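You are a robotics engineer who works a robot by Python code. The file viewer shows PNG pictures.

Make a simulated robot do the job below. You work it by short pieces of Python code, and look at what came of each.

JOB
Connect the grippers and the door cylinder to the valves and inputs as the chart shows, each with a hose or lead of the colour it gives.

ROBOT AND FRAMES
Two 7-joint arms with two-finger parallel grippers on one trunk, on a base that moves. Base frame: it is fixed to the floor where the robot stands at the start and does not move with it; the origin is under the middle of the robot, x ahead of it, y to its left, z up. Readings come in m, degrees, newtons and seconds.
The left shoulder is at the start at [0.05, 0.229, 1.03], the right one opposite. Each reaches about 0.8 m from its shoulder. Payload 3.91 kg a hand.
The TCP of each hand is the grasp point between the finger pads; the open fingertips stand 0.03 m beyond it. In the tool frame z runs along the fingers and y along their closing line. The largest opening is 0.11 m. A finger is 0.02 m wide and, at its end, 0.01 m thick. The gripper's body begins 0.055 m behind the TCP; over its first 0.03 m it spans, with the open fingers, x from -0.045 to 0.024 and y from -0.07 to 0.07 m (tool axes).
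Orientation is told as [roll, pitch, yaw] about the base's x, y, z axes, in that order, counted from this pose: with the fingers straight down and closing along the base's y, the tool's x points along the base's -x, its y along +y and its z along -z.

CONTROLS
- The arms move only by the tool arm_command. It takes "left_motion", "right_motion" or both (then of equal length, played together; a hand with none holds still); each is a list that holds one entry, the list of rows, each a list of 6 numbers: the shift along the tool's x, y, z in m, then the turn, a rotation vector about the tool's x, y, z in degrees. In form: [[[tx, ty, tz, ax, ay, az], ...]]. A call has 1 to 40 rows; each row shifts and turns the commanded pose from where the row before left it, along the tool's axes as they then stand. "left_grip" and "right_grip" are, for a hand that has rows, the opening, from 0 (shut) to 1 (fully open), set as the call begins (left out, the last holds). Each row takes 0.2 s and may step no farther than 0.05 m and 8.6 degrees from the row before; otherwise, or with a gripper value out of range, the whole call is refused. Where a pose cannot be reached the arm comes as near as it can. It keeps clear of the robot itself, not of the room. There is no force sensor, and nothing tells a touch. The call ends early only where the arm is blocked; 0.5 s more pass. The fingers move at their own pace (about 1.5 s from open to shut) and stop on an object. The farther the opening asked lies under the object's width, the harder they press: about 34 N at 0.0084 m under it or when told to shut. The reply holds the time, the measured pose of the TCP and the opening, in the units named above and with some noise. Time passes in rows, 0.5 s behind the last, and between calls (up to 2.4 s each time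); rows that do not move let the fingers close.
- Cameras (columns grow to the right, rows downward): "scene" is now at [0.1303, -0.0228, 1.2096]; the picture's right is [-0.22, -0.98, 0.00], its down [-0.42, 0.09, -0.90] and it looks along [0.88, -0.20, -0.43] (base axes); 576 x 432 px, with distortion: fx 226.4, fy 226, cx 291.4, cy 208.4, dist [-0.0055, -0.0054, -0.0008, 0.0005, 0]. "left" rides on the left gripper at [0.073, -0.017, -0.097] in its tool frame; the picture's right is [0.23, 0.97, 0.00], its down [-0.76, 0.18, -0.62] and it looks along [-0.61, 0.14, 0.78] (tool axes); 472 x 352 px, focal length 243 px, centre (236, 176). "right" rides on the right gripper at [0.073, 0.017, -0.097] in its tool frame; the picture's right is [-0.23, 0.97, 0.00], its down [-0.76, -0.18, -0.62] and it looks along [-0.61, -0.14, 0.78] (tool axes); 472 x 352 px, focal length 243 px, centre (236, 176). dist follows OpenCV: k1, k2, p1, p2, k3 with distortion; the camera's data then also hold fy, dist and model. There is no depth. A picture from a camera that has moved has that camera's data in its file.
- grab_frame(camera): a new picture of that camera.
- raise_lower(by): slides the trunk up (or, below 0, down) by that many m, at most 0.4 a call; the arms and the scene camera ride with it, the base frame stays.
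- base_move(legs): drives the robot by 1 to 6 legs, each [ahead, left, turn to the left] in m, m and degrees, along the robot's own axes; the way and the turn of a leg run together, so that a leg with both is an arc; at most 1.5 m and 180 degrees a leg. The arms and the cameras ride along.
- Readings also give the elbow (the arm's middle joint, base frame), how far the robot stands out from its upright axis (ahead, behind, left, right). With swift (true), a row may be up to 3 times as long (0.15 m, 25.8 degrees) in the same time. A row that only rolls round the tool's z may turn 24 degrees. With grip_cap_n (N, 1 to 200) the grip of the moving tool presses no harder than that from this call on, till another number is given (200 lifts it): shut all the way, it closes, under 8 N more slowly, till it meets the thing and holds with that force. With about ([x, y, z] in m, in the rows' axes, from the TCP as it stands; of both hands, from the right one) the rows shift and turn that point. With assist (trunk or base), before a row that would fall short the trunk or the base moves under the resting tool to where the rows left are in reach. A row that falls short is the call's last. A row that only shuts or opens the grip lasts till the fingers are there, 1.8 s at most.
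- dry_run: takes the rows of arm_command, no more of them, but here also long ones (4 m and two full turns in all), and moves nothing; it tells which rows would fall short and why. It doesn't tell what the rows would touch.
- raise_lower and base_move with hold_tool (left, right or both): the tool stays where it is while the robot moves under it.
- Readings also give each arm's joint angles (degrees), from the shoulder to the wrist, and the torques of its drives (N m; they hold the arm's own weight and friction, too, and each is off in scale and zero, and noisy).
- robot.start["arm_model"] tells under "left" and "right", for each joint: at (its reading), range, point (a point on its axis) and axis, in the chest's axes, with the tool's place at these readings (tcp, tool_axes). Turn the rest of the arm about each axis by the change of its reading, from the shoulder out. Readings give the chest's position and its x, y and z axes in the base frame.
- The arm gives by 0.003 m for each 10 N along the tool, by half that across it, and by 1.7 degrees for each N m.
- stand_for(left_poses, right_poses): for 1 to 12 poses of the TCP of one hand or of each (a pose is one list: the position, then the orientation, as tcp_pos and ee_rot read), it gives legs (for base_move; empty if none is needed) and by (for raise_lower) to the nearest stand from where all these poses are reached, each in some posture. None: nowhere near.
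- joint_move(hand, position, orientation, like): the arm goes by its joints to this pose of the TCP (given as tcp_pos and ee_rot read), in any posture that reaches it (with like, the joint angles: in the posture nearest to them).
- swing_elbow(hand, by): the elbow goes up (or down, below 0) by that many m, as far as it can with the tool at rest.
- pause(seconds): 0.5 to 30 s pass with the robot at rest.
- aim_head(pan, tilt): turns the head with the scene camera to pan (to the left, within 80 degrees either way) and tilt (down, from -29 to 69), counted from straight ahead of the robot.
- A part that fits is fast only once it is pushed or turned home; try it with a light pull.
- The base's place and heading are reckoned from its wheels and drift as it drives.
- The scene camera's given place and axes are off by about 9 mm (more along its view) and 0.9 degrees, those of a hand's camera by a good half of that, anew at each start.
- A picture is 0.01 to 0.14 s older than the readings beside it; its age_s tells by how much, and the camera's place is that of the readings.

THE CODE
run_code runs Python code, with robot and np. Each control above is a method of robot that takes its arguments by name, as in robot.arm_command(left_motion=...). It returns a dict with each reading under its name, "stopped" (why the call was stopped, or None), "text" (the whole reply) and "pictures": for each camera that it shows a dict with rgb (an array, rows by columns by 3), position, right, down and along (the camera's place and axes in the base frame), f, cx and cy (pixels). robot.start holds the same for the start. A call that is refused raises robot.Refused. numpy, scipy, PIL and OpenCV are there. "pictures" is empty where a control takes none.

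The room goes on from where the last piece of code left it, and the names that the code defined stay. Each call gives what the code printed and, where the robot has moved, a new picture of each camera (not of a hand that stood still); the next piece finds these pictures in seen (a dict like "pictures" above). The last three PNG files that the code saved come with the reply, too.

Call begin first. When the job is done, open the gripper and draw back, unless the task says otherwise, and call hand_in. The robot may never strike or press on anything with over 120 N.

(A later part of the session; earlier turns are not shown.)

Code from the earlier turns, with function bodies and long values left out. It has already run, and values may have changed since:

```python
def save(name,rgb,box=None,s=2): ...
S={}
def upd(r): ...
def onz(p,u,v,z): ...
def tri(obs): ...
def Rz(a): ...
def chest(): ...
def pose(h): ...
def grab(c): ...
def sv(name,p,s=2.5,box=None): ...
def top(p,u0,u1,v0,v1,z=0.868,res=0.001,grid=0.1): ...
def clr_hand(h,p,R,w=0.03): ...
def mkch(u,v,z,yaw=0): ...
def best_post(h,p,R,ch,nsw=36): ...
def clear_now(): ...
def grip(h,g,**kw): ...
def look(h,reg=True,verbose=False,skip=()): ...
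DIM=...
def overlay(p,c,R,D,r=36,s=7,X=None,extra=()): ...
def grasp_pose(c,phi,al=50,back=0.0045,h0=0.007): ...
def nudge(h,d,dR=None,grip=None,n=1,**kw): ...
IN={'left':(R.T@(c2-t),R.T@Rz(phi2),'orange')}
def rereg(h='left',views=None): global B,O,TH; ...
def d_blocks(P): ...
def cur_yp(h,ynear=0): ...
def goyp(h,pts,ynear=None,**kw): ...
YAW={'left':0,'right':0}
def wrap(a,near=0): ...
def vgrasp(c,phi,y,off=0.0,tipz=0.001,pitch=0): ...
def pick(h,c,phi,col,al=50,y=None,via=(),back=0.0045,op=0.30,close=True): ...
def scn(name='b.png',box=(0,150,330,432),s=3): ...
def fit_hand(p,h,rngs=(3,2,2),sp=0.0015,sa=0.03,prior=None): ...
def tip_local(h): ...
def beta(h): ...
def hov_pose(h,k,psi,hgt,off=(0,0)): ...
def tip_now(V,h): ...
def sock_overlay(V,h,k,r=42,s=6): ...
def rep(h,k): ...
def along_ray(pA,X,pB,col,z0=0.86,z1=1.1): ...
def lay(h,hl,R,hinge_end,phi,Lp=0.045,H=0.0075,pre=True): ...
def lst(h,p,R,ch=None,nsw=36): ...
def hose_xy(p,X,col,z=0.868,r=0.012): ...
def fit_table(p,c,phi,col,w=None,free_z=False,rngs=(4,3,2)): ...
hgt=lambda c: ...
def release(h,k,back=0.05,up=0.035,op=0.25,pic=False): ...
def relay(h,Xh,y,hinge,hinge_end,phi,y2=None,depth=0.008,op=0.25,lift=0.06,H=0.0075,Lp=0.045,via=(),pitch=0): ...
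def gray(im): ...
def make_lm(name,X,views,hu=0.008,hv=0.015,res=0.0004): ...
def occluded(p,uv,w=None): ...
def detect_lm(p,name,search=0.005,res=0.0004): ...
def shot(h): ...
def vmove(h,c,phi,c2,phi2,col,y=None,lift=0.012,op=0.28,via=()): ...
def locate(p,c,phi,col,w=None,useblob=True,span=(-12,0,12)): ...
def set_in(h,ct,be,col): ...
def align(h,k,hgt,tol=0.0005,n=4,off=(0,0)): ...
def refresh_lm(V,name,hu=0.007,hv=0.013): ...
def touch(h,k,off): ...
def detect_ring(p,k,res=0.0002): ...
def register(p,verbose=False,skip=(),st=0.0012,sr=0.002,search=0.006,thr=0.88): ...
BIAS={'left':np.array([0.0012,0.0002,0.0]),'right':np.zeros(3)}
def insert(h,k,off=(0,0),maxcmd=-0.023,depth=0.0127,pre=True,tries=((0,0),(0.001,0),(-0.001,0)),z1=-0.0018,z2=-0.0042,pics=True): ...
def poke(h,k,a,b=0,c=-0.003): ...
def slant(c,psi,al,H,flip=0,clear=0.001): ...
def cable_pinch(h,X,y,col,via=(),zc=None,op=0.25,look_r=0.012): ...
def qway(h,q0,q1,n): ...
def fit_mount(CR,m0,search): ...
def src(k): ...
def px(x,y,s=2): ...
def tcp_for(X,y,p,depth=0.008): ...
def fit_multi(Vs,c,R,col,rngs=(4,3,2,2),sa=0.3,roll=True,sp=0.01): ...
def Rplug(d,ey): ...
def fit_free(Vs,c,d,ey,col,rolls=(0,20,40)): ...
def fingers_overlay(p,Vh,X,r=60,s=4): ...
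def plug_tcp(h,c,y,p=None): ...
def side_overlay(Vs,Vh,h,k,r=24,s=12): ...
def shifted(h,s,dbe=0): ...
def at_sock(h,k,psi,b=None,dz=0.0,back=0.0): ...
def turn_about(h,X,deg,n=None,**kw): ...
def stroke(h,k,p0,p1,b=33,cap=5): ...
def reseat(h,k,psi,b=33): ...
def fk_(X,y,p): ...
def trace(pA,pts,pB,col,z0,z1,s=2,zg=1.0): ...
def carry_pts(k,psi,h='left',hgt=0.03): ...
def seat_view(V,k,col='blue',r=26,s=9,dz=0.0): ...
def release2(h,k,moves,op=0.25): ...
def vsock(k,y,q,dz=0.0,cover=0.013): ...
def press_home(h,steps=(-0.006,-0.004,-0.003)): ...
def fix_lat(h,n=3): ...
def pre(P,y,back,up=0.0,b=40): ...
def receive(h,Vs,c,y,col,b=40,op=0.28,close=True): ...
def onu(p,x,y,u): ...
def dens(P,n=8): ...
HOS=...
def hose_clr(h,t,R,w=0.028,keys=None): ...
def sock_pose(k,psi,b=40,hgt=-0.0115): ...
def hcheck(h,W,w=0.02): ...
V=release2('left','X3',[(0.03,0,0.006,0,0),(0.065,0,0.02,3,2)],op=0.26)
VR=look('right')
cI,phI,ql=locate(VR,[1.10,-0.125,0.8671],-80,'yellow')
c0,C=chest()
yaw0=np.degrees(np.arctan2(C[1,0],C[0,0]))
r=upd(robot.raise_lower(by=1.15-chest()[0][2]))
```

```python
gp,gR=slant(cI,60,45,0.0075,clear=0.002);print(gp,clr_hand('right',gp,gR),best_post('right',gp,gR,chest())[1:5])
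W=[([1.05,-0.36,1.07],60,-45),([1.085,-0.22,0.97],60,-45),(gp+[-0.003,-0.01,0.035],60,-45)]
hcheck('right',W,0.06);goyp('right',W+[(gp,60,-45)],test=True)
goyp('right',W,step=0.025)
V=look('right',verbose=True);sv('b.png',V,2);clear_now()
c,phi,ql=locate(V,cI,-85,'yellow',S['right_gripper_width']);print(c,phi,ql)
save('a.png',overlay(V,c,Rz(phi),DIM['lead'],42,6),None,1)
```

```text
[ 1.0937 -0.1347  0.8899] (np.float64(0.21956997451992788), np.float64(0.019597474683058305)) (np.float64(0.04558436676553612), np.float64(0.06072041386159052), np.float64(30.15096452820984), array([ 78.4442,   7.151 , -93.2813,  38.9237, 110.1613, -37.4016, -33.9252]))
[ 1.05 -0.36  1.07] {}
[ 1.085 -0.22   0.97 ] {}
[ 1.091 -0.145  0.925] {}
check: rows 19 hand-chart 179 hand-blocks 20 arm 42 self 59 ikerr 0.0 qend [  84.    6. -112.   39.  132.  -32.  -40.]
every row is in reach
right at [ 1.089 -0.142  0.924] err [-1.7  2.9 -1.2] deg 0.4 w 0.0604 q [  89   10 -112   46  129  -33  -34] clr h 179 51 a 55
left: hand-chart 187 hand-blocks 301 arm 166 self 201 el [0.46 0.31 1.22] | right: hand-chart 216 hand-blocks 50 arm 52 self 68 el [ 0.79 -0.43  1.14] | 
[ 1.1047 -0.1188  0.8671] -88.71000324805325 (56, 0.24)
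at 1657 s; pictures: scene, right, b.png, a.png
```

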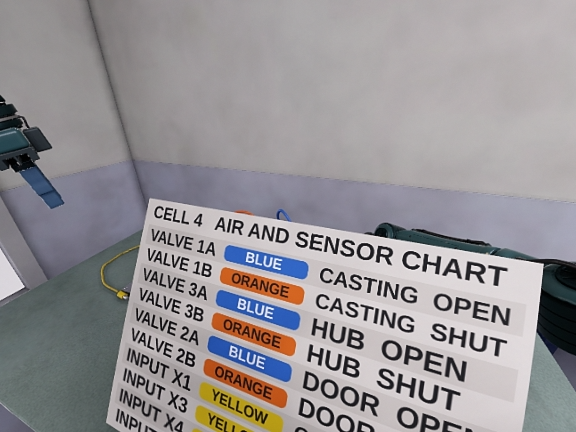

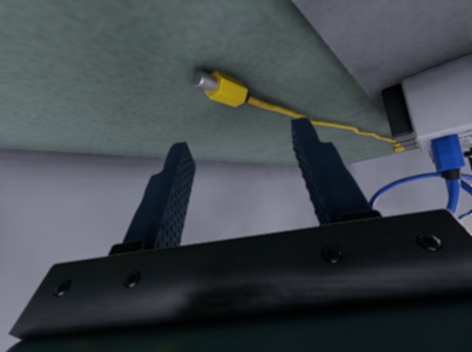

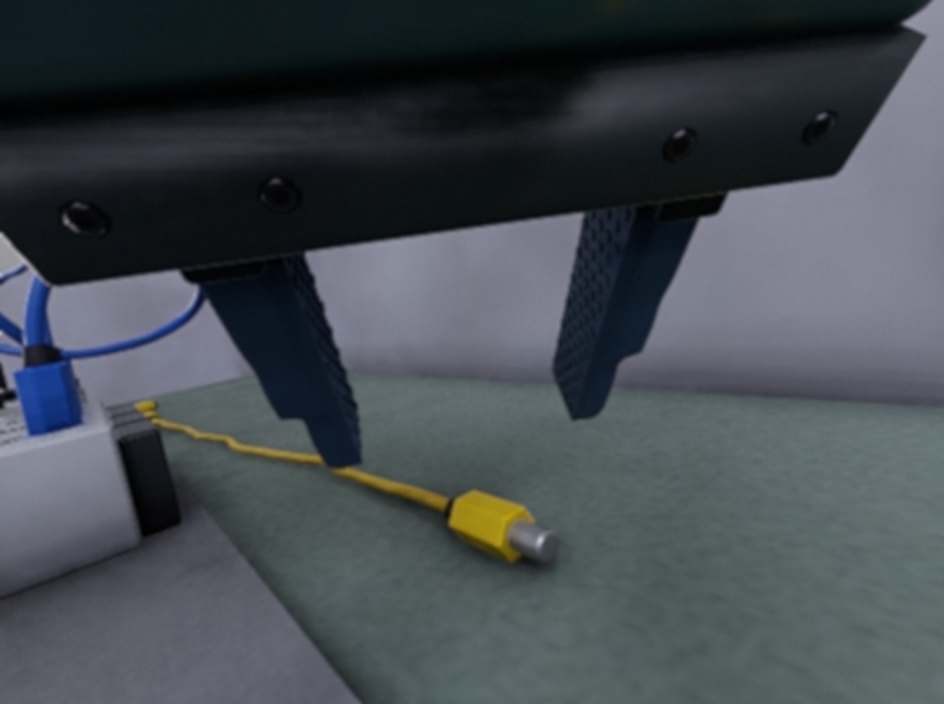

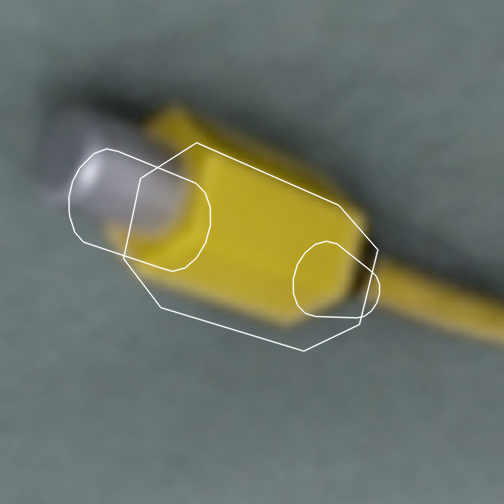

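```python
c=onz(V,*px(490,526),0.8671);print(c)
gp,gR=slant(c,61,43,0.0075,clear=0.0025)
goyp('right',[(gp+[0,0,0.012],61,-43)],step=0.015,minblk=0.003)
V=look('right');nudge('right',gp-V['tool'][0],n=3);V=look('right');print(V['tool'][0]-gp);sv('a.png',V,2)
w=grip('right',0,grip_cap_n=7);print(w);w=grip('right',0,grip_cap_n=200);print(w)
V=look('right');sv('b.png',V,2)
```

```text
[ 1.0999 -0.1266  0.8671]
right at [ 1.096 -0.141  0.905] err [ 1.8 -3.3  1.9] deg 0.2 w 0.0604 q [  85    6 -109   38  129  -37  -39] clr h 224 32 a 41
[-0.0011  0.0012  0.0019]
0.0164
0.0149
at 1663 s; pictures: scene, right, a.png, b.png
```

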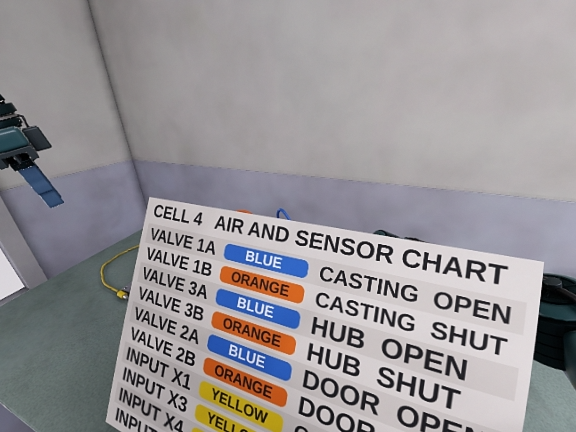

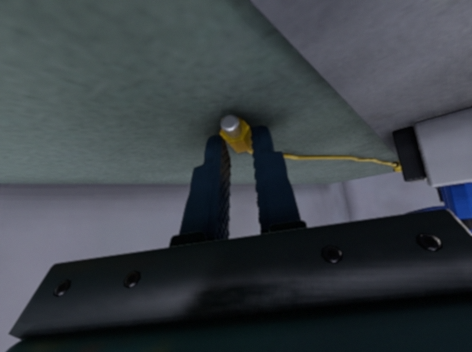

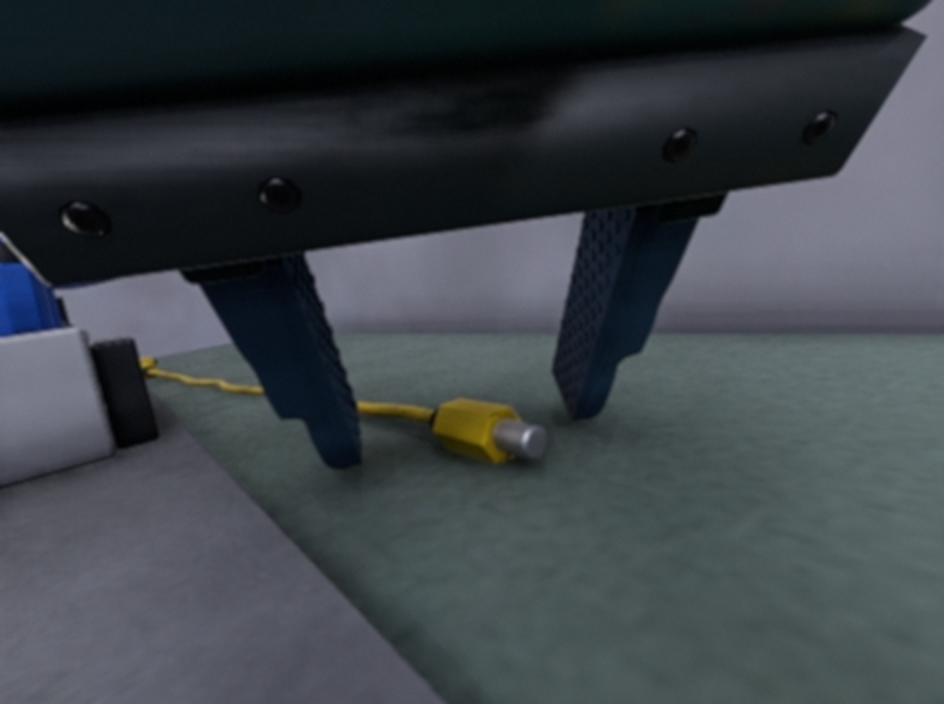

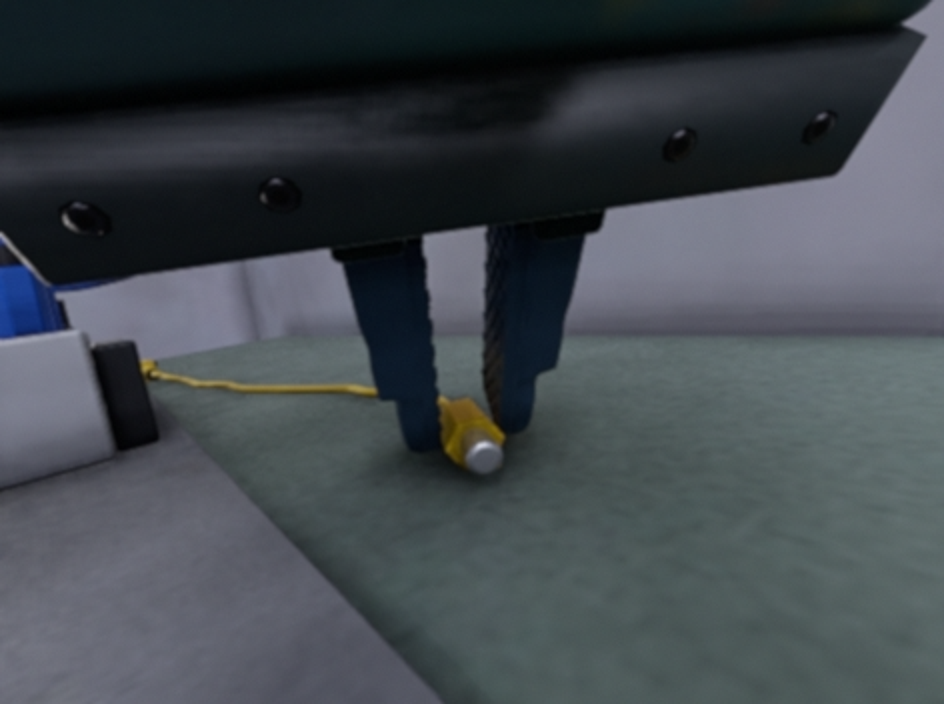

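```python
p,R=pose('right')
W=[(p+[0.003,-0.005,0.015],61,-43),([1.125,-0.28,0.92],64,-43),([1.11,-0.48,0.93],66,-43),([1.0,-0.53,0.93],50,-43),([0.86,-0.52,0.915],32,-43)]
goyp('right',W,test=True)
goyp('right',W[:3],step=0.012)
V=look('right');sv('a.png',V,2);print(S['right_gripper_width'])
```

```text
check: rows 22 hand-chart 212 hand-blocks 38 arm 43 self 61 ikerr 0.1 qend [ 102.   96. -121.  125.   70.  -32.   11.]
every row is in reach
right at [ 1.109 -0.478  0.926] err [-0.6  2.4 -4.1] deg 0.3 w 0.0149 q [ 83  37 -96  31 139 -66 -78] clr h 226 38 a 43
0.0149
at 1670 s; pictures: scene, right, a.png
```

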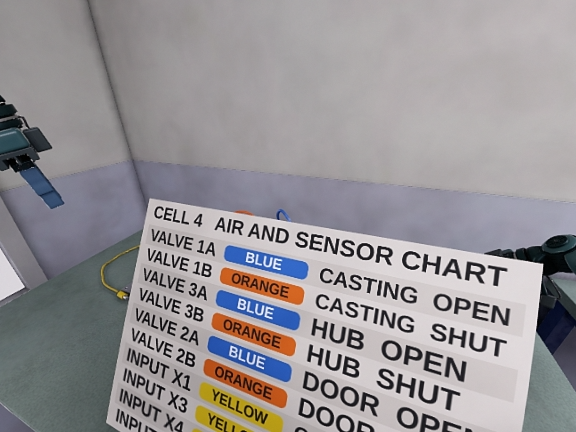

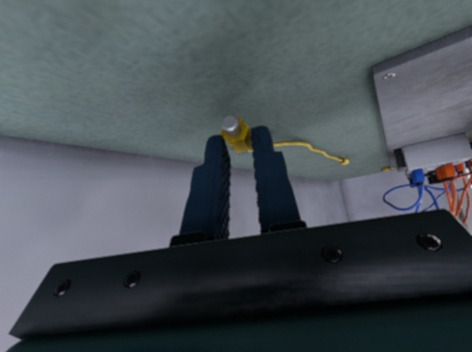

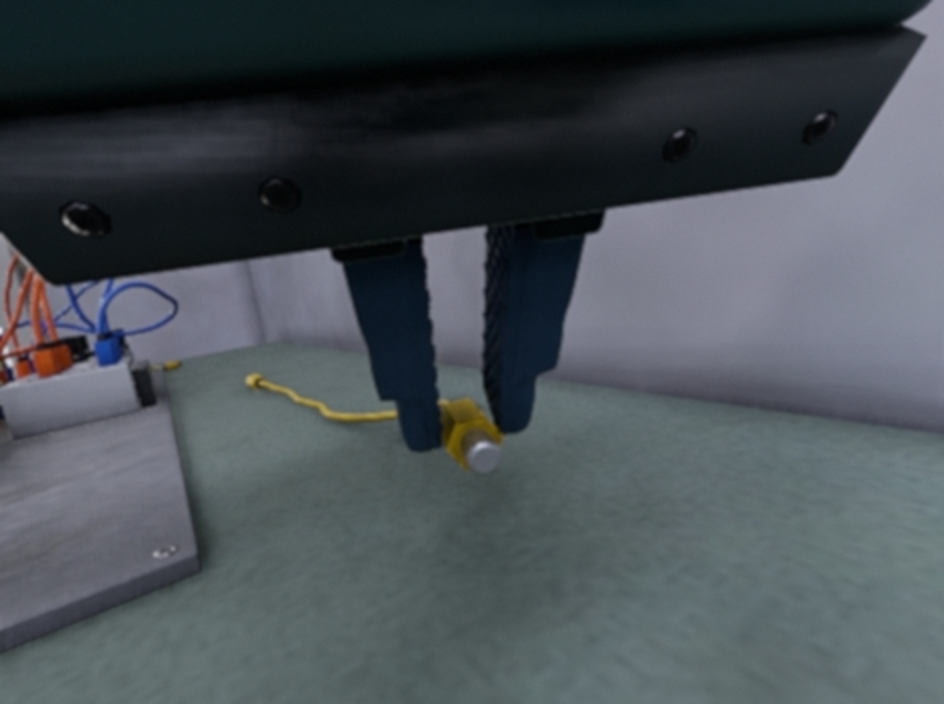

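```python
goyp('right',W[3:],step=0.012)
t=slant([0.86,-0.515,0.8671],30,43,0.0075,clear=0.004)[0]
goyp('right',[(t,30,-43)],step=0.01);grip('right',0.4)
goyp('right',[(t+[-0.01,0,0.05],30,-40),([0.88,-0.48,1.13],45,-25)],grip=0.55)
V=look('right');sv('a.png',V,2);save('b.png',top(V,0.7,1.25,-0.62,-0.05),None,1)
```

```text
right at [ 0.86  -0.52   0.918] err [0.5 0.2 3.4] deg 0.2 w 0.0149 q [  88   96 -108  125   70  -31   12] clr h 212 45 a 146
right at [ 0.849 -0.522  0.892] err [-0.4 -1.4  0.1] deg 0.3 w 0.0149 q [  85   96 -111  126   60  -28   21] clr h 213 22 a 130
right at [ 0.881 -0.481  1.129] err [ 0.7 -0.9 -1.5] deg 0.2 w 0.0608 q [115  75 -90 110 105 -85   0] clr h 139 47 a 152
at 1679 s; pictures: scene, right, a.png, b.png
```

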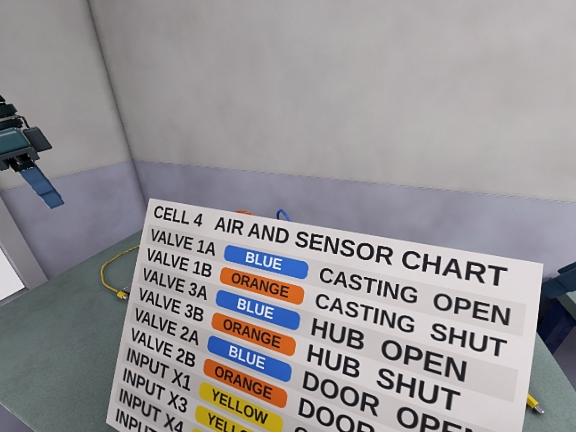

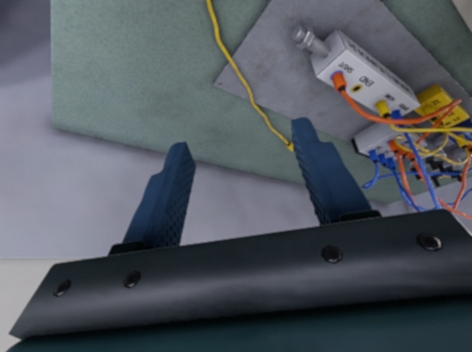

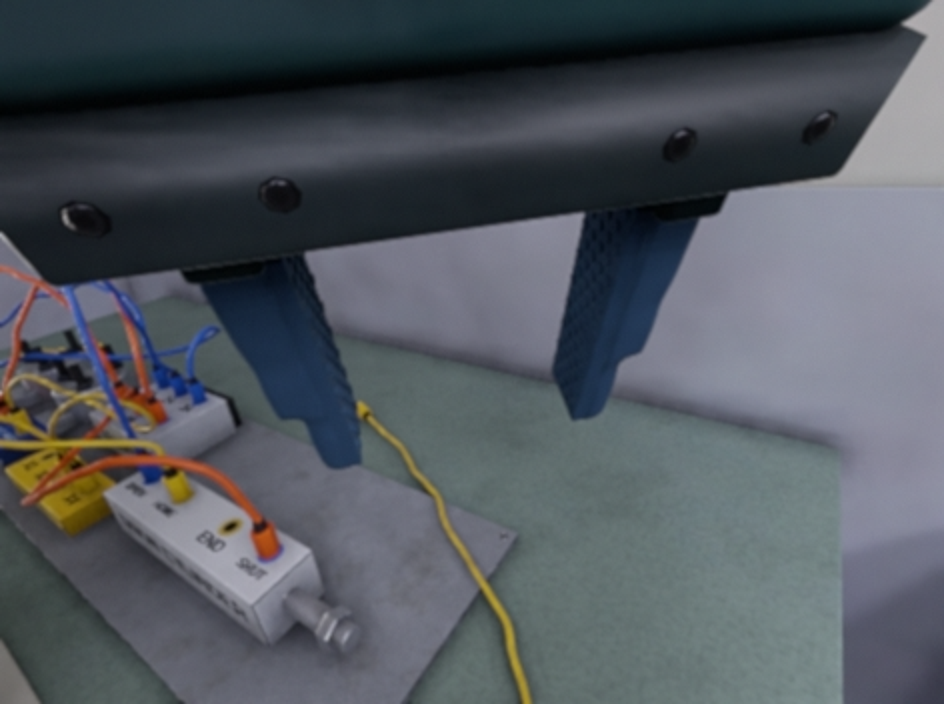

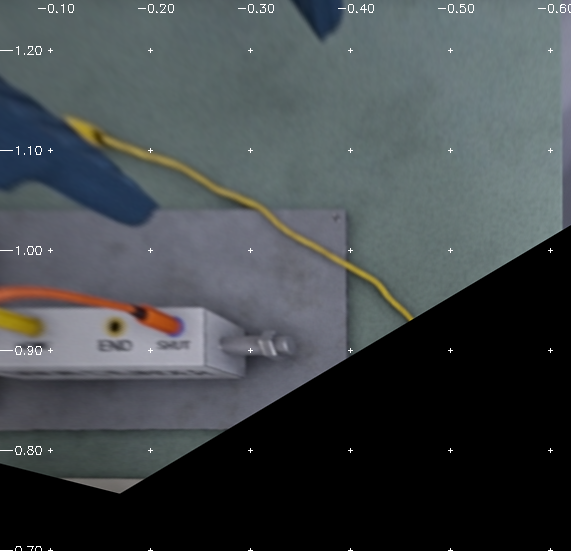

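```python
r=upd(robot.raise_lower(by=0.122));print(r['stopped'],chest()[0])
c0,C=chest();yaw0=np.degrees(np.arctan2(C[1,0],C[0,0]));print(c0,yaw0)
r=upd(robot.base_move(legs=[[0,0,-yaw0],[0.401-c0[0],-0.10-c0[1],0]]));print(r['stopped'],chest());clear_now()
BIAS['left']=np.zeros(3);BIAS['right']=np.zeros(3)
YAW['left']=cur_yp('left',-25)[0];YAW['right']=cur_yp('right',45)[0]
goyp('left',[([0.80,0.30,1.18],-28,-14)],grip=1.0)
VL=rereg('left');VL=look('left',verbose=True)
goyp('right',[([0.84,-0.50,1.08],30,0)])
V=look('right',verbose=True);sv('b.png',V,2);c,phi,ql=locate(V,[0.858,-0.517,0.8671],-148,'yellow');print(c,phi,ql)
for cc,ph in (([0.66,-0.54,0.8671],-155),([0.70,-0.54,0.8671],-150),([0.63,-0.52,0.8671],-160),(c,phi)):
    gp,gR=grasp_pose(np.array(cc),ph);b=best_post('right',gp,gR,chest());print('pick',cc,ph,None if b is None else (np.round(b[1:4],3),np.round(b[4])),np.round(clr_hand('right',gp,gR),3))
```

```text
None [ 0.4067 -0.223   1.2705]
[ 0.4067 -0.223   1.2705] 7.256306417951424
None (array([ 0.4004, -0.1022,  1.2715]), array([[ 0.9999, -0.0024, -0.    ],
       [ 0.0024,  0.9999, -0.001 ],
       [ 0.0001,  0.001 ,  1.    ]]))
left: hand-chart 316 hand-blocks 233 arm 205 self 204 el [0.52 0.42 1.34] | right: hand-chart 96 hand-blocks 343 arm 190 self 202 el [ 0.54 -0.62  1.31] | 
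left at [0.801 0.302 1.18 ] err [ 0.7  2.2 -0.2] deg 0.4 w 0.1098 q [ 120   85 -104  111   99  -90   -1] clr h 148 241 a 206
reg C_PART:0.04 X1:0.12 X2:0.04 LC_OPEN:0.04 LC_SHUT:0.07 LC_PART:0.03 LH_OPEN:0.07 LH_SHUT:0.06 LH_PART:0.12 LX1:0.06 LX2:0.01 LX3:0.03 LX4:0.08 LD_HOME:0.05 dt mm [-0.1  0.5 -1.4] dr [ 0.19 -0.13  0.13]
dyaw -0.18 O [ 0.0024  0.0048 -0.0006] chest [ 0.3983 -0.0998  1.271 ]
reg C_PART:0.08 X1:0.10 X2:0.05 LC_OPEN:0.11 LC_SHUT:0.05 LC_PART:0.03 LH_OPEN:0.10 LH_SHUT:0.11 LH_PART:0.17 LX1:0.03 LX2:0.02 LX3:0.03 LX4:0.05 LD_HOME:0.18 dt mm [-0.  -0.5 -0. ] dr [ 0.06 -0.04 -0.05]
right at [ 0.84  -0.502  1.078] err [ 0.1 -2.3 -1.7] deg 0.2 w 0.0608 q [ 100   72 -103   99   93  -86   -4] clr h 93 199 a 168
reg D_END:0.02 LD_END:0.12 dt mm [ 1.5 -0.6 -0. ] dr [ 0.04 -0.02  0.07]
[ 0.8615 -0.5132  0.8671] -143.29964144060136 (60, 0.17)
pick [0.66, -0.54, 0.8671] -155 (array([ 0.108,  0.174, 18.572]), array([  80.,   55., -128.,   88.,   93.,  -93.,    8.])) [0.154 0.017]
pick [0.7, -0.54, 0.8671] -150 (array([ 0.1  ,  0.164, 19.303]), array([  79.,   50., -125.,   81.,   91.,  -96.,    2.])) [0.171 0.017]
pick [0.63, -0.52, 0.8671] -160 (array([ 0.108,  0.179, 17.036]), array([  81.,   58., -130.,   93.,   96.,  -91.,   15.])) [0.13  0.017]
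pick [ 0.8615 -0.5132  0.8671] -143.29964144060136 (array([-0.01 ,  0.07 ,  8.703]), array([  65.,   13.,  -95.,   11.,   65., -104.,  -36.])) [0.197 0.017]
at 1687 s; pictures: scene, right, left, b.png
```

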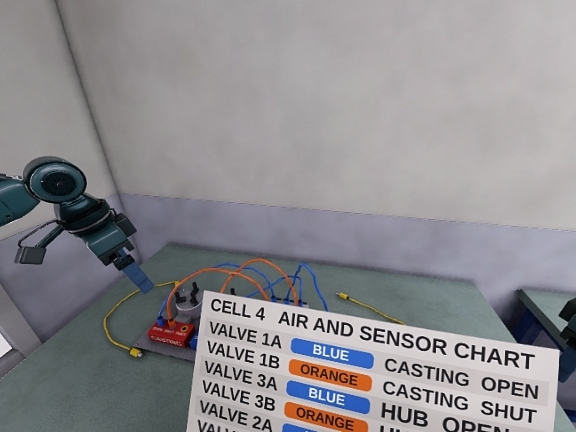

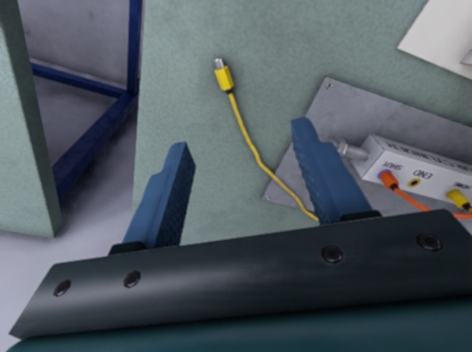

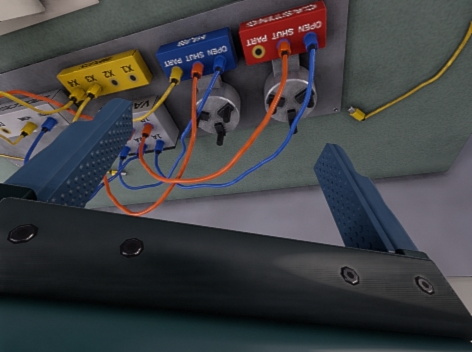

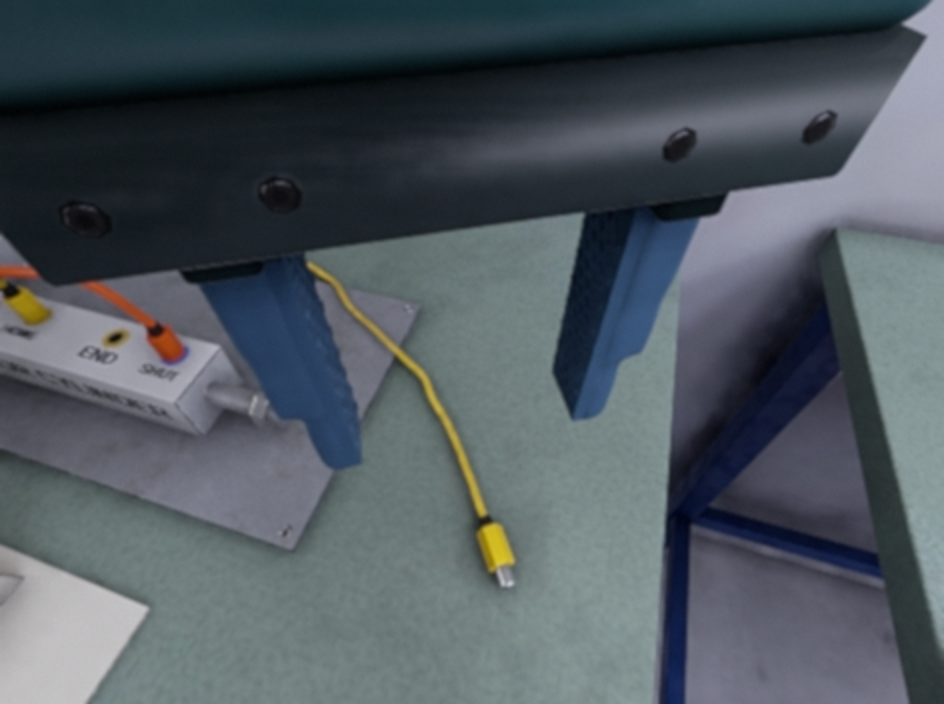

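```python
vmove('right',c,phi,[0.665,-0.55,0.8671],-163,'yellow',y=37,lift=0.015,via=[([0.78,-0.56,0.91],25,0)])
V=look('right');sv('b.png',V,2);c,phi,ql=locate(V,[0.665,-0.55,0.8671],-160,'yellow',S['right_gripper_width']);print(c,phi,ql)
gp,gR=grasp_pose(c,phi);y=wrap(phi+180,20);goyp('right',[(gp+[0,0,0.035],y,50),(gp,y,50)],test=True)
```

```text
[ 0.8596 -0.5121  0.8671] -143.75495959888306 (89, 0.09)
w 0.0146
[ 0.6658 -0.5492  0.8671] -160.31171795548534 (90, 0.15)
check: rows 9 hand-chart 148 hand-blocks 17 arm 108 self 180 ikerr 0.0 qend [  71.   59. -113.   83.   90. -100.    7.]
every row is in reach
at 1697 s; pictures: scene, right, b.png
```

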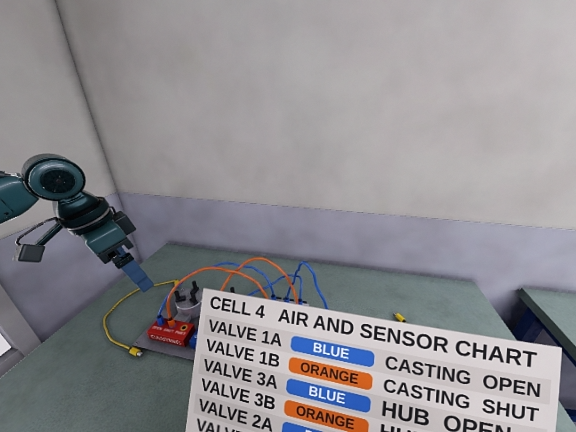

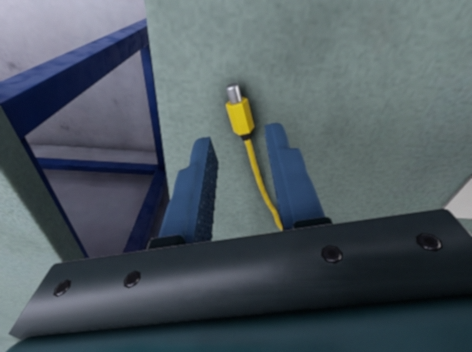

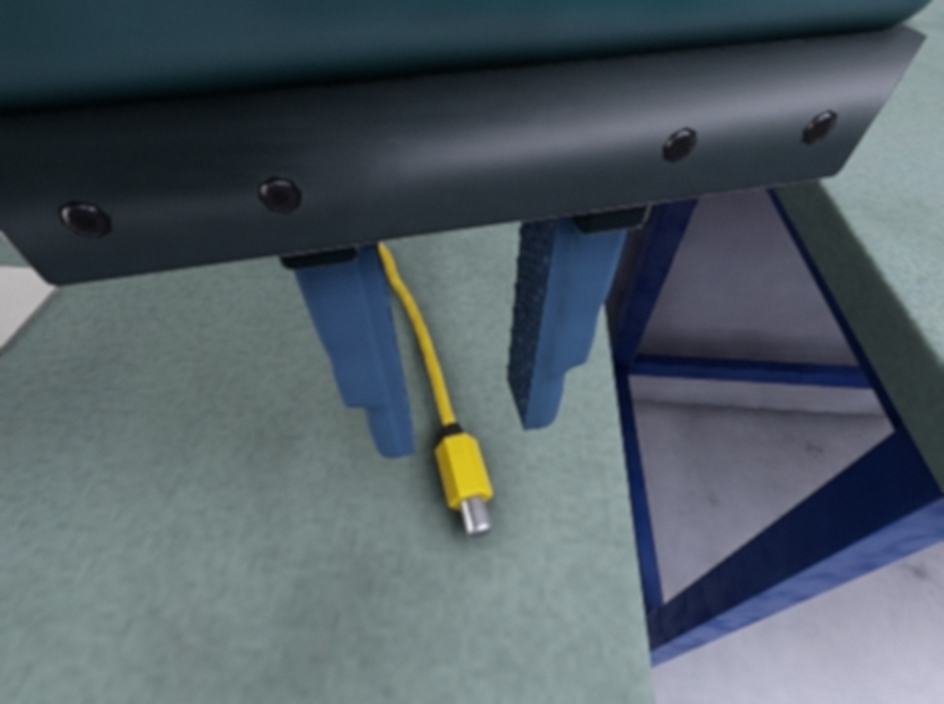

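```python
c,phi=pick('right',c,phi,'yellow',y=20);print(beta('right'),IN['right'][0])
p,R=pose('right');y=YAW['right']
goyp('right',[(p+[0.005,0,0.05],y,48)],step=0.014);fix_lat('right')
goyp('right',[([0.78,-0.53,1.08],18,22),([0.88,-0.49,1.24],18,-10),([0.90,-0.47,1.40],18,-30)],step=0.014,ang=4)
upd(robot.aim_head(pan=-20,tilt=15));upd(robot.pause(seconds=4))
p=grab('scene');save('b.png',p['rgb'],None,2)
```

```text
view1 [ 0.6662 -0.5494  0.8671] -159.5 (87, 0.17)
view2 [ 0.6661 -0.5498  0.8671] -160.1 (104, 0.16)
view3 err mm [ 0.2 -0.8  0.5] (105, 0.14)
width 0.0146
in hand: tip shift mm [ 0.8 -0.2 -0.6] tilt 3.9 n 29 med 0.30
40.19485136688805 [-0.002   0.      0.0278]
right at [ 0.689 -0.542  0.937] err [ 0.3  0.5 -0.7] deg 0.6 w 0.0146 q [  80   64 -115   91   92 -104    8] clr h 158 43 a 137
in hand: tip shift mm [-0.2 -0.5  1.5] tilt 4.1 n 28 med 0.41
in hand: tip shift mm [-0.1 -0.5  1.3] tilt 4.2 n 29 med 0.35
in hand: tip shift mm [-0.8 -0.5  2.1] tilt 1.7 n 28 med 0.41
lat [-0.47 -0.48 -0.51]
right at [ 0.903 -0.472  1.399] err [ 2.6 -1.5 -0.8] deg 0.5 w 0.0146 q [ 122   58  -80   78   97 -100    6] clr h 135 91 a 162
at 1719 s; pictures: scene, right, a.png, b.png
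```

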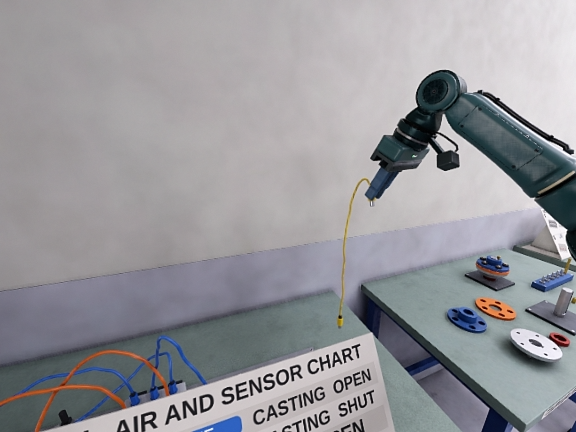

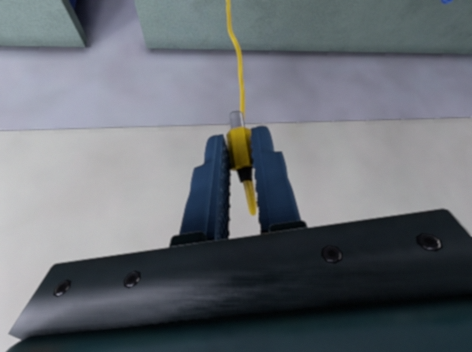

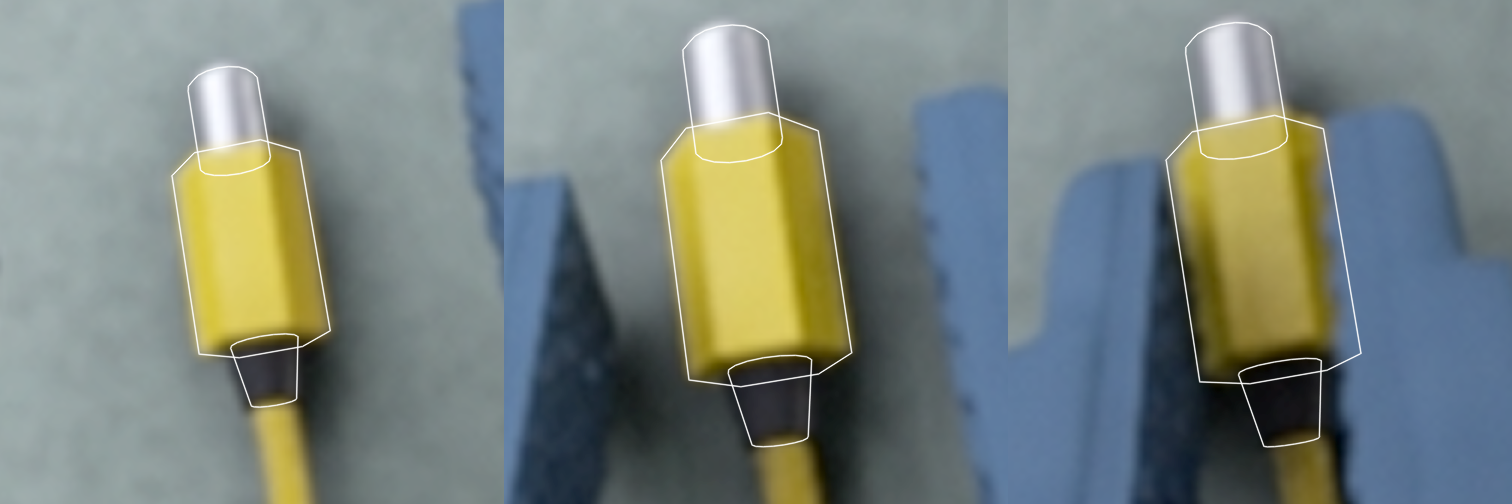

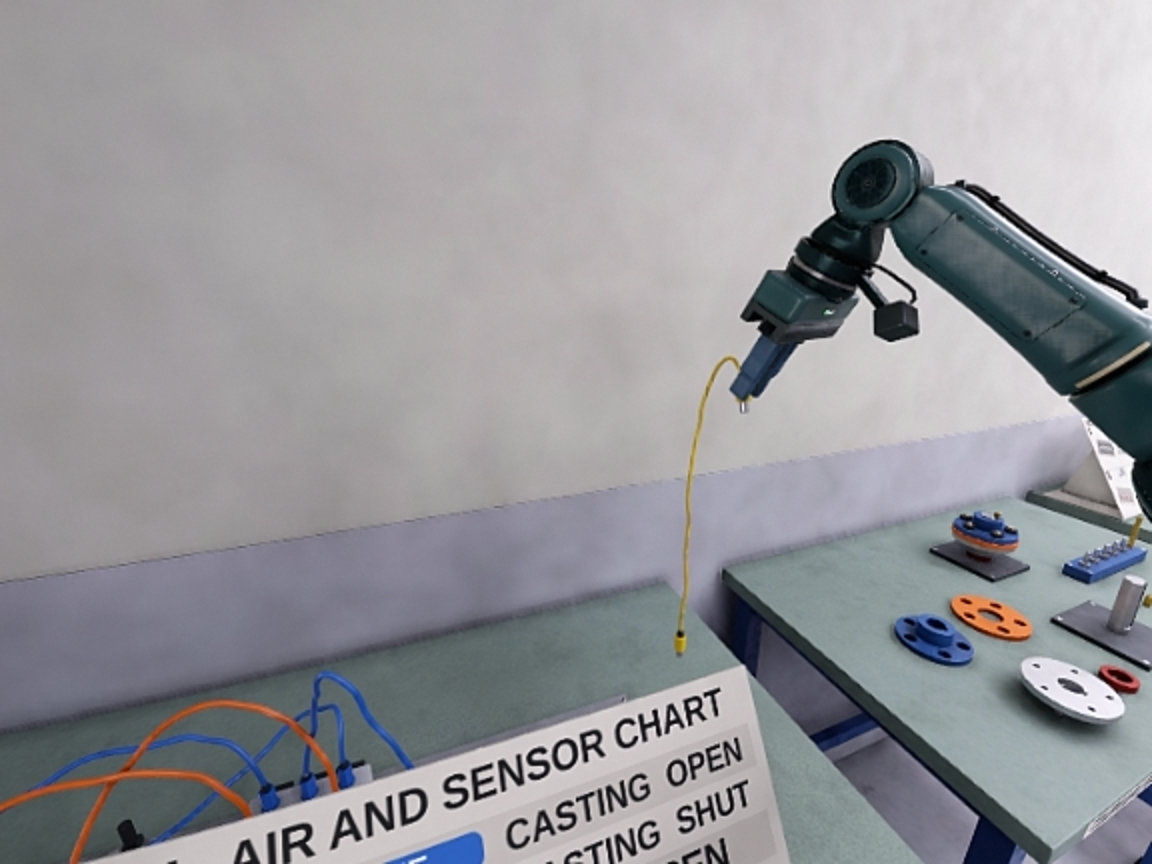

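```python
goyp('right',[([0.87,-0.43,1.50],50,-35),([0.848,-0.30,1.535],82,-37),([0.845,-0.04,1.545],85,-37)],step=0.007,ang=2)
upd(robot.aim_head(pan=12,tilt=25))
P=np.array([0.8545,0.035,1.147])
goyp('left',[([0.83,0.20,1.19],-70,-35),pre(P,-108,0.06)],grip=0.45);upd(robot.pause(seconds=20))
V1=look('left');sv('a.png',V1,2)
goyp('left',[pre(P,-72,0.06)]);V2=look('left');sv('b.png',V2,2);clear_now()
```

```text
right at [ 0.847 -0.04   1.544] err [ 1.7 -0.1 -0.5] deg 0.2 w 0.0146 q [ 132   -4  -68   28  123 -103  -28] clr h 272 350 a 165
left at [0.879 0.108 1.167] err [ 0.9 -0.5 -0.6] deg 0.3 w 0.0496 q [ 104   52 -103   84  138  -81  -81] clr h 76 214 a 176
left at [0.829 0.108 1.166] err [-1.4 -0.5 -1. ] deg 0.3 w 0.0496 q [ 114   71 -110  116  120  -54  -36] clr h 33 216 a 134
left: hand-chart 31 hand-blocks 221 arm 132 self 200 el [0.56 0.42 1.32] | right: hand-chart 334 hand-blocks 363 arm 164 self 29 el [ 0.67 -0.29  1.48] |
at 1763 s; pictures: scene, right, left, a.png, b.png
```

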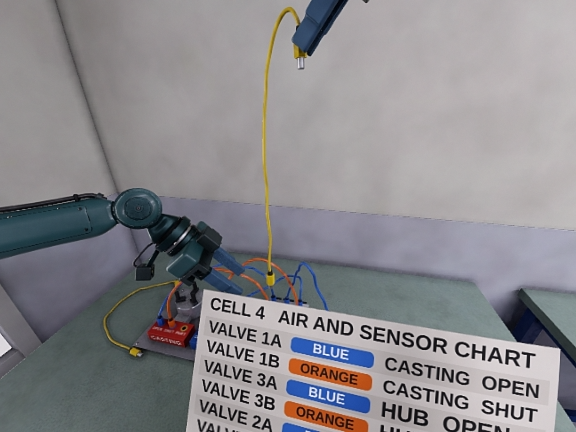

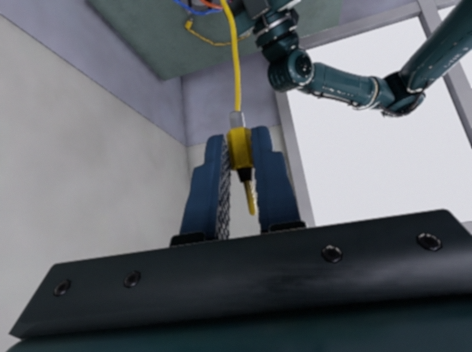

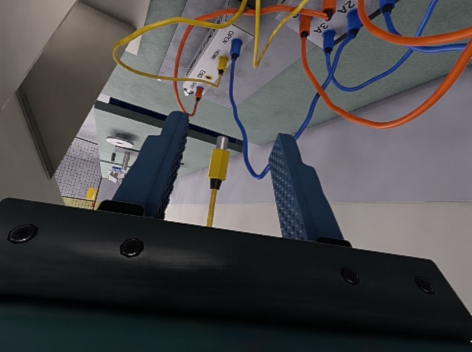

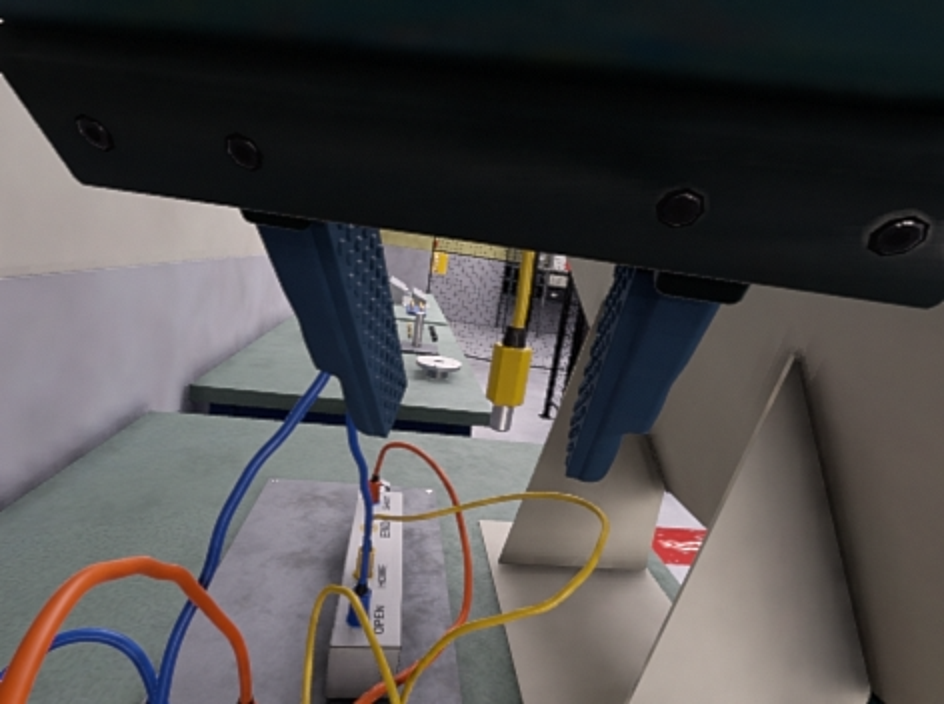

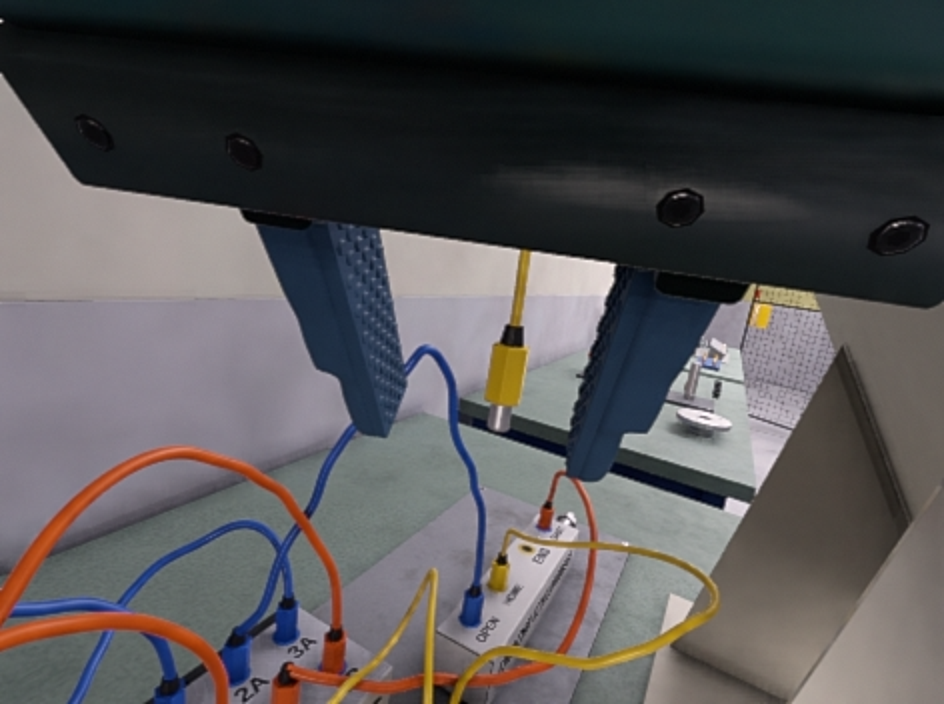

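```python
P=tri([(V1,*px(510,374)),(V2,*px(507,374))]);print(P)
c,R1,ro=fit_free([V1,V2],P[0],[0,0,-1],Rz(-80)[:,1],'yellow')
print('roll',ro)
yy=-80+(30-ro if ro>0 else -30-ro);yy=float(np.clip(yy,-95,-68));print(yy)
receive('left',[V1,V2],c,yy,'yellow');print(beta('left'),IN['left'][0]);clear_now()
```

```text
(array([0.8535, 0.0329, 1.1471]), array([0.0004, 0.0004]))
c [0.854  0.0325 1.1462] d [-0.001 -0.024 -1.   ] roll 20 [(82, 0.34), (83, 0.33)] [np.float64(0.42), np.float64(0.41), np.float64(0.41)]
roll 19.751629535447464
-69.75162953544746
c [0.854  0.0321 1.1462] d [-0.01  -0.008 -1.   ] roll 29 [(82, 0.27), (83, 0.31), (104, 0.45)] [np.float64(0.54), np.float64(0.54), np.float64(0.53)]
c [0.8539 0.0323 1.146 ] d [-0.009 -0.023 -1.   ] roll 22 [(81, 0.23), (81, 0.29), (110, 0.3)] [np.float64(0.61), np.float64(0.59), np.float64(0.62)]
ct [ 0.4  0.4 26.6] nreg 1
w 0.0131
in hand: tip shift mm [ 1.1 -0.2 -2.1] tilt 5.5 n 41 med 0.24
40.05985676200596 [0.0004 0.     0.0266]
left: hand-chart 19 hand-blocks 245 arm 97 self 183 el [0.61 0.39 1.34] | right: hand-chart 334 hand-blocks 363 arm 165 self 29 el [ 0.67 -0.29  1.49] |
at 1766 s; pictures: scene, left, a.png, b.png
```

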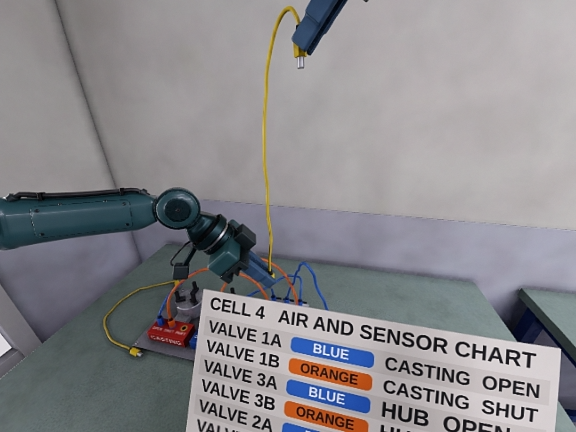

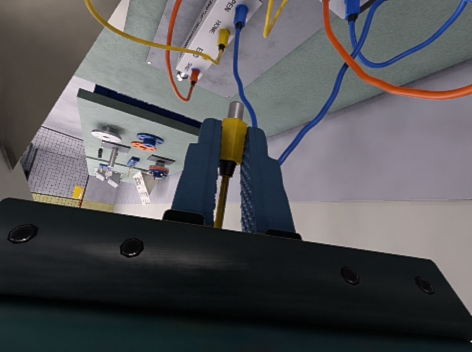

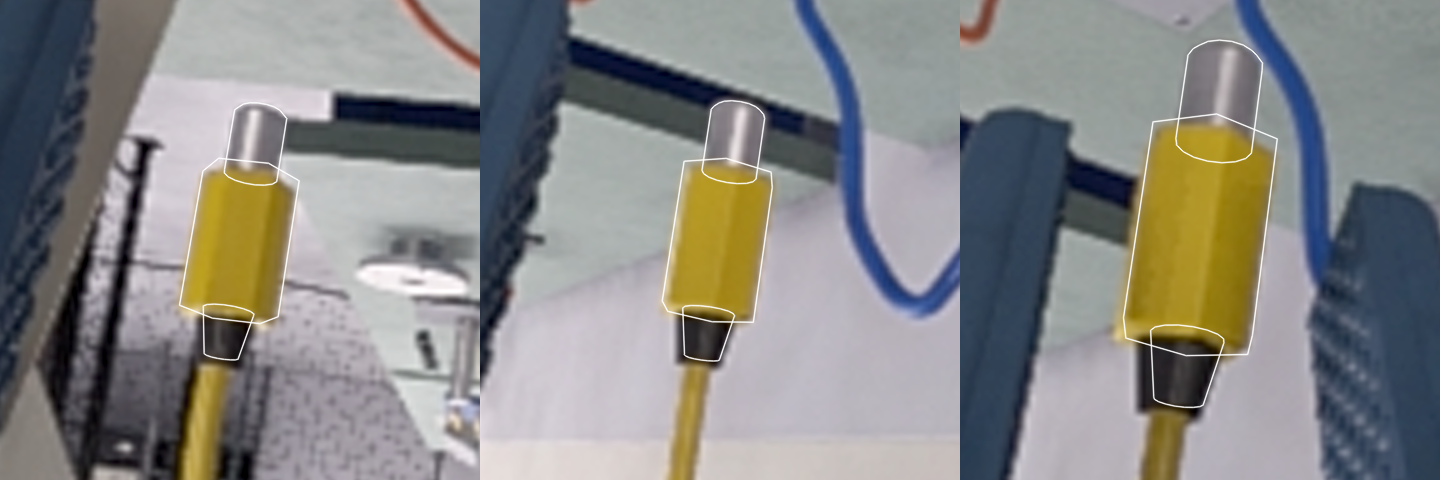

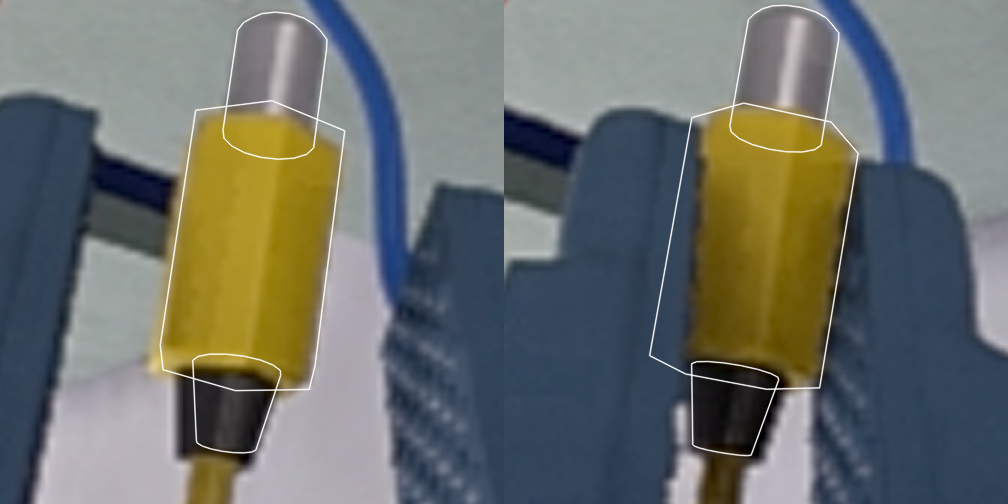

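```python
fix_lat('left')
HOS['G']=dens([(0.878,0.169,0.90),(0.879,0.167,0.94),(0.886,0.14,0.972),(0.905,0.06,0.965),(0.92,-0.02,0.96)])
for psi in (-30,-35,-40,-50):
    t,R=sock_pose('X2',psi);print(psi,hose_clr('left',t,R,keys='G'),np.round(clr_hand('left',t,R),3))
goyp('right',[([0.85,-0.10,1.45],87,-37),([0.855,-0.12,1.37],90,-38)],step=0.015)
goyp('left',[plug_tcp('left',[0.862,0.07,1.06],-60),plug_tcp('left',[0.86,0.08,1.02],-48)],step=0.015)
goyp('right',[([0.86,-0.11,1.235],92,-38)],step=0.015)
goyp('left',[plug_tcp('left',[0.862,0.068,0.945],-37)],step=0.015)
V=look('left',verbose=True);sv('a.png',V,2);VR=look('right');sv('b.png',VR,2);clear_now()
```

```text
in hand: tip shift mm [ 1.  -0.2 -2.2] tilt 5.5 n 40 med 0.23
in hand: tip shift mm [ 1.1 -0.2 -2.2] tilt 5.7 n 41 med 0.23
in hand: tip shift mm [ 1.  -0.2 -2.2] tilt 5.5 n 40 med 0.24
lat [-0.18 -0.18 -0.18]
-30 {'G': (12, 'body')} [0.018 0.021]
-35 {'G': (7, 'body')} [0.025 0.021]
-40 {'G': (2, 'body')} [0.033 0.021]
-50 {'G': (-8, 'body')} [0.042 0.021]
right at [ 0.853 -0.12   1.371] err [-2.4 -0.4  1.2] deg 0.5 w 0.0146 q [110  28 -72  83 123 -84 -24] clr h 176 350 a 127
left at [0.853 0.094 1.04 ] err [ 4.1  1.5 -0.3] deg 0.3 w 0.013 q [ 104   65 -123  121   76  -30   13] clr h 16 121 a 57
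right at [ 0.862 -0.111  1.236] err [ 1.9 -0.6  0.8] deg 0.4 w 0.0146 q [ 96  32 -78  94 115 -72 -29] clr h 80 310 a 91
left at [0.848 0.078 0.966] err [-0.3  0.2  0.5] deg 0.3 w 0.013 q [  83   60 -114  120   37  -34   50] clr h 36 63 a 45
reg X1:0.03 X2:0.16 LX1:0.17 LX2:0.19 LX3:0.12 LX4:0.07 dt mm [-0.2 -0.8  0.3] dr [ 0.03  0.   -0.01]
left: hand-chart 36 hand-blocks 64 arm 45 self 165 el [0.62 0.39 1.24] | right: hand-chart 82 hand-blocks 312 arm 95 self 126 el [ 0.72 -0.48  1.31] |
at 1776 s; pictures: scene, right, left, a.png, b.png
```

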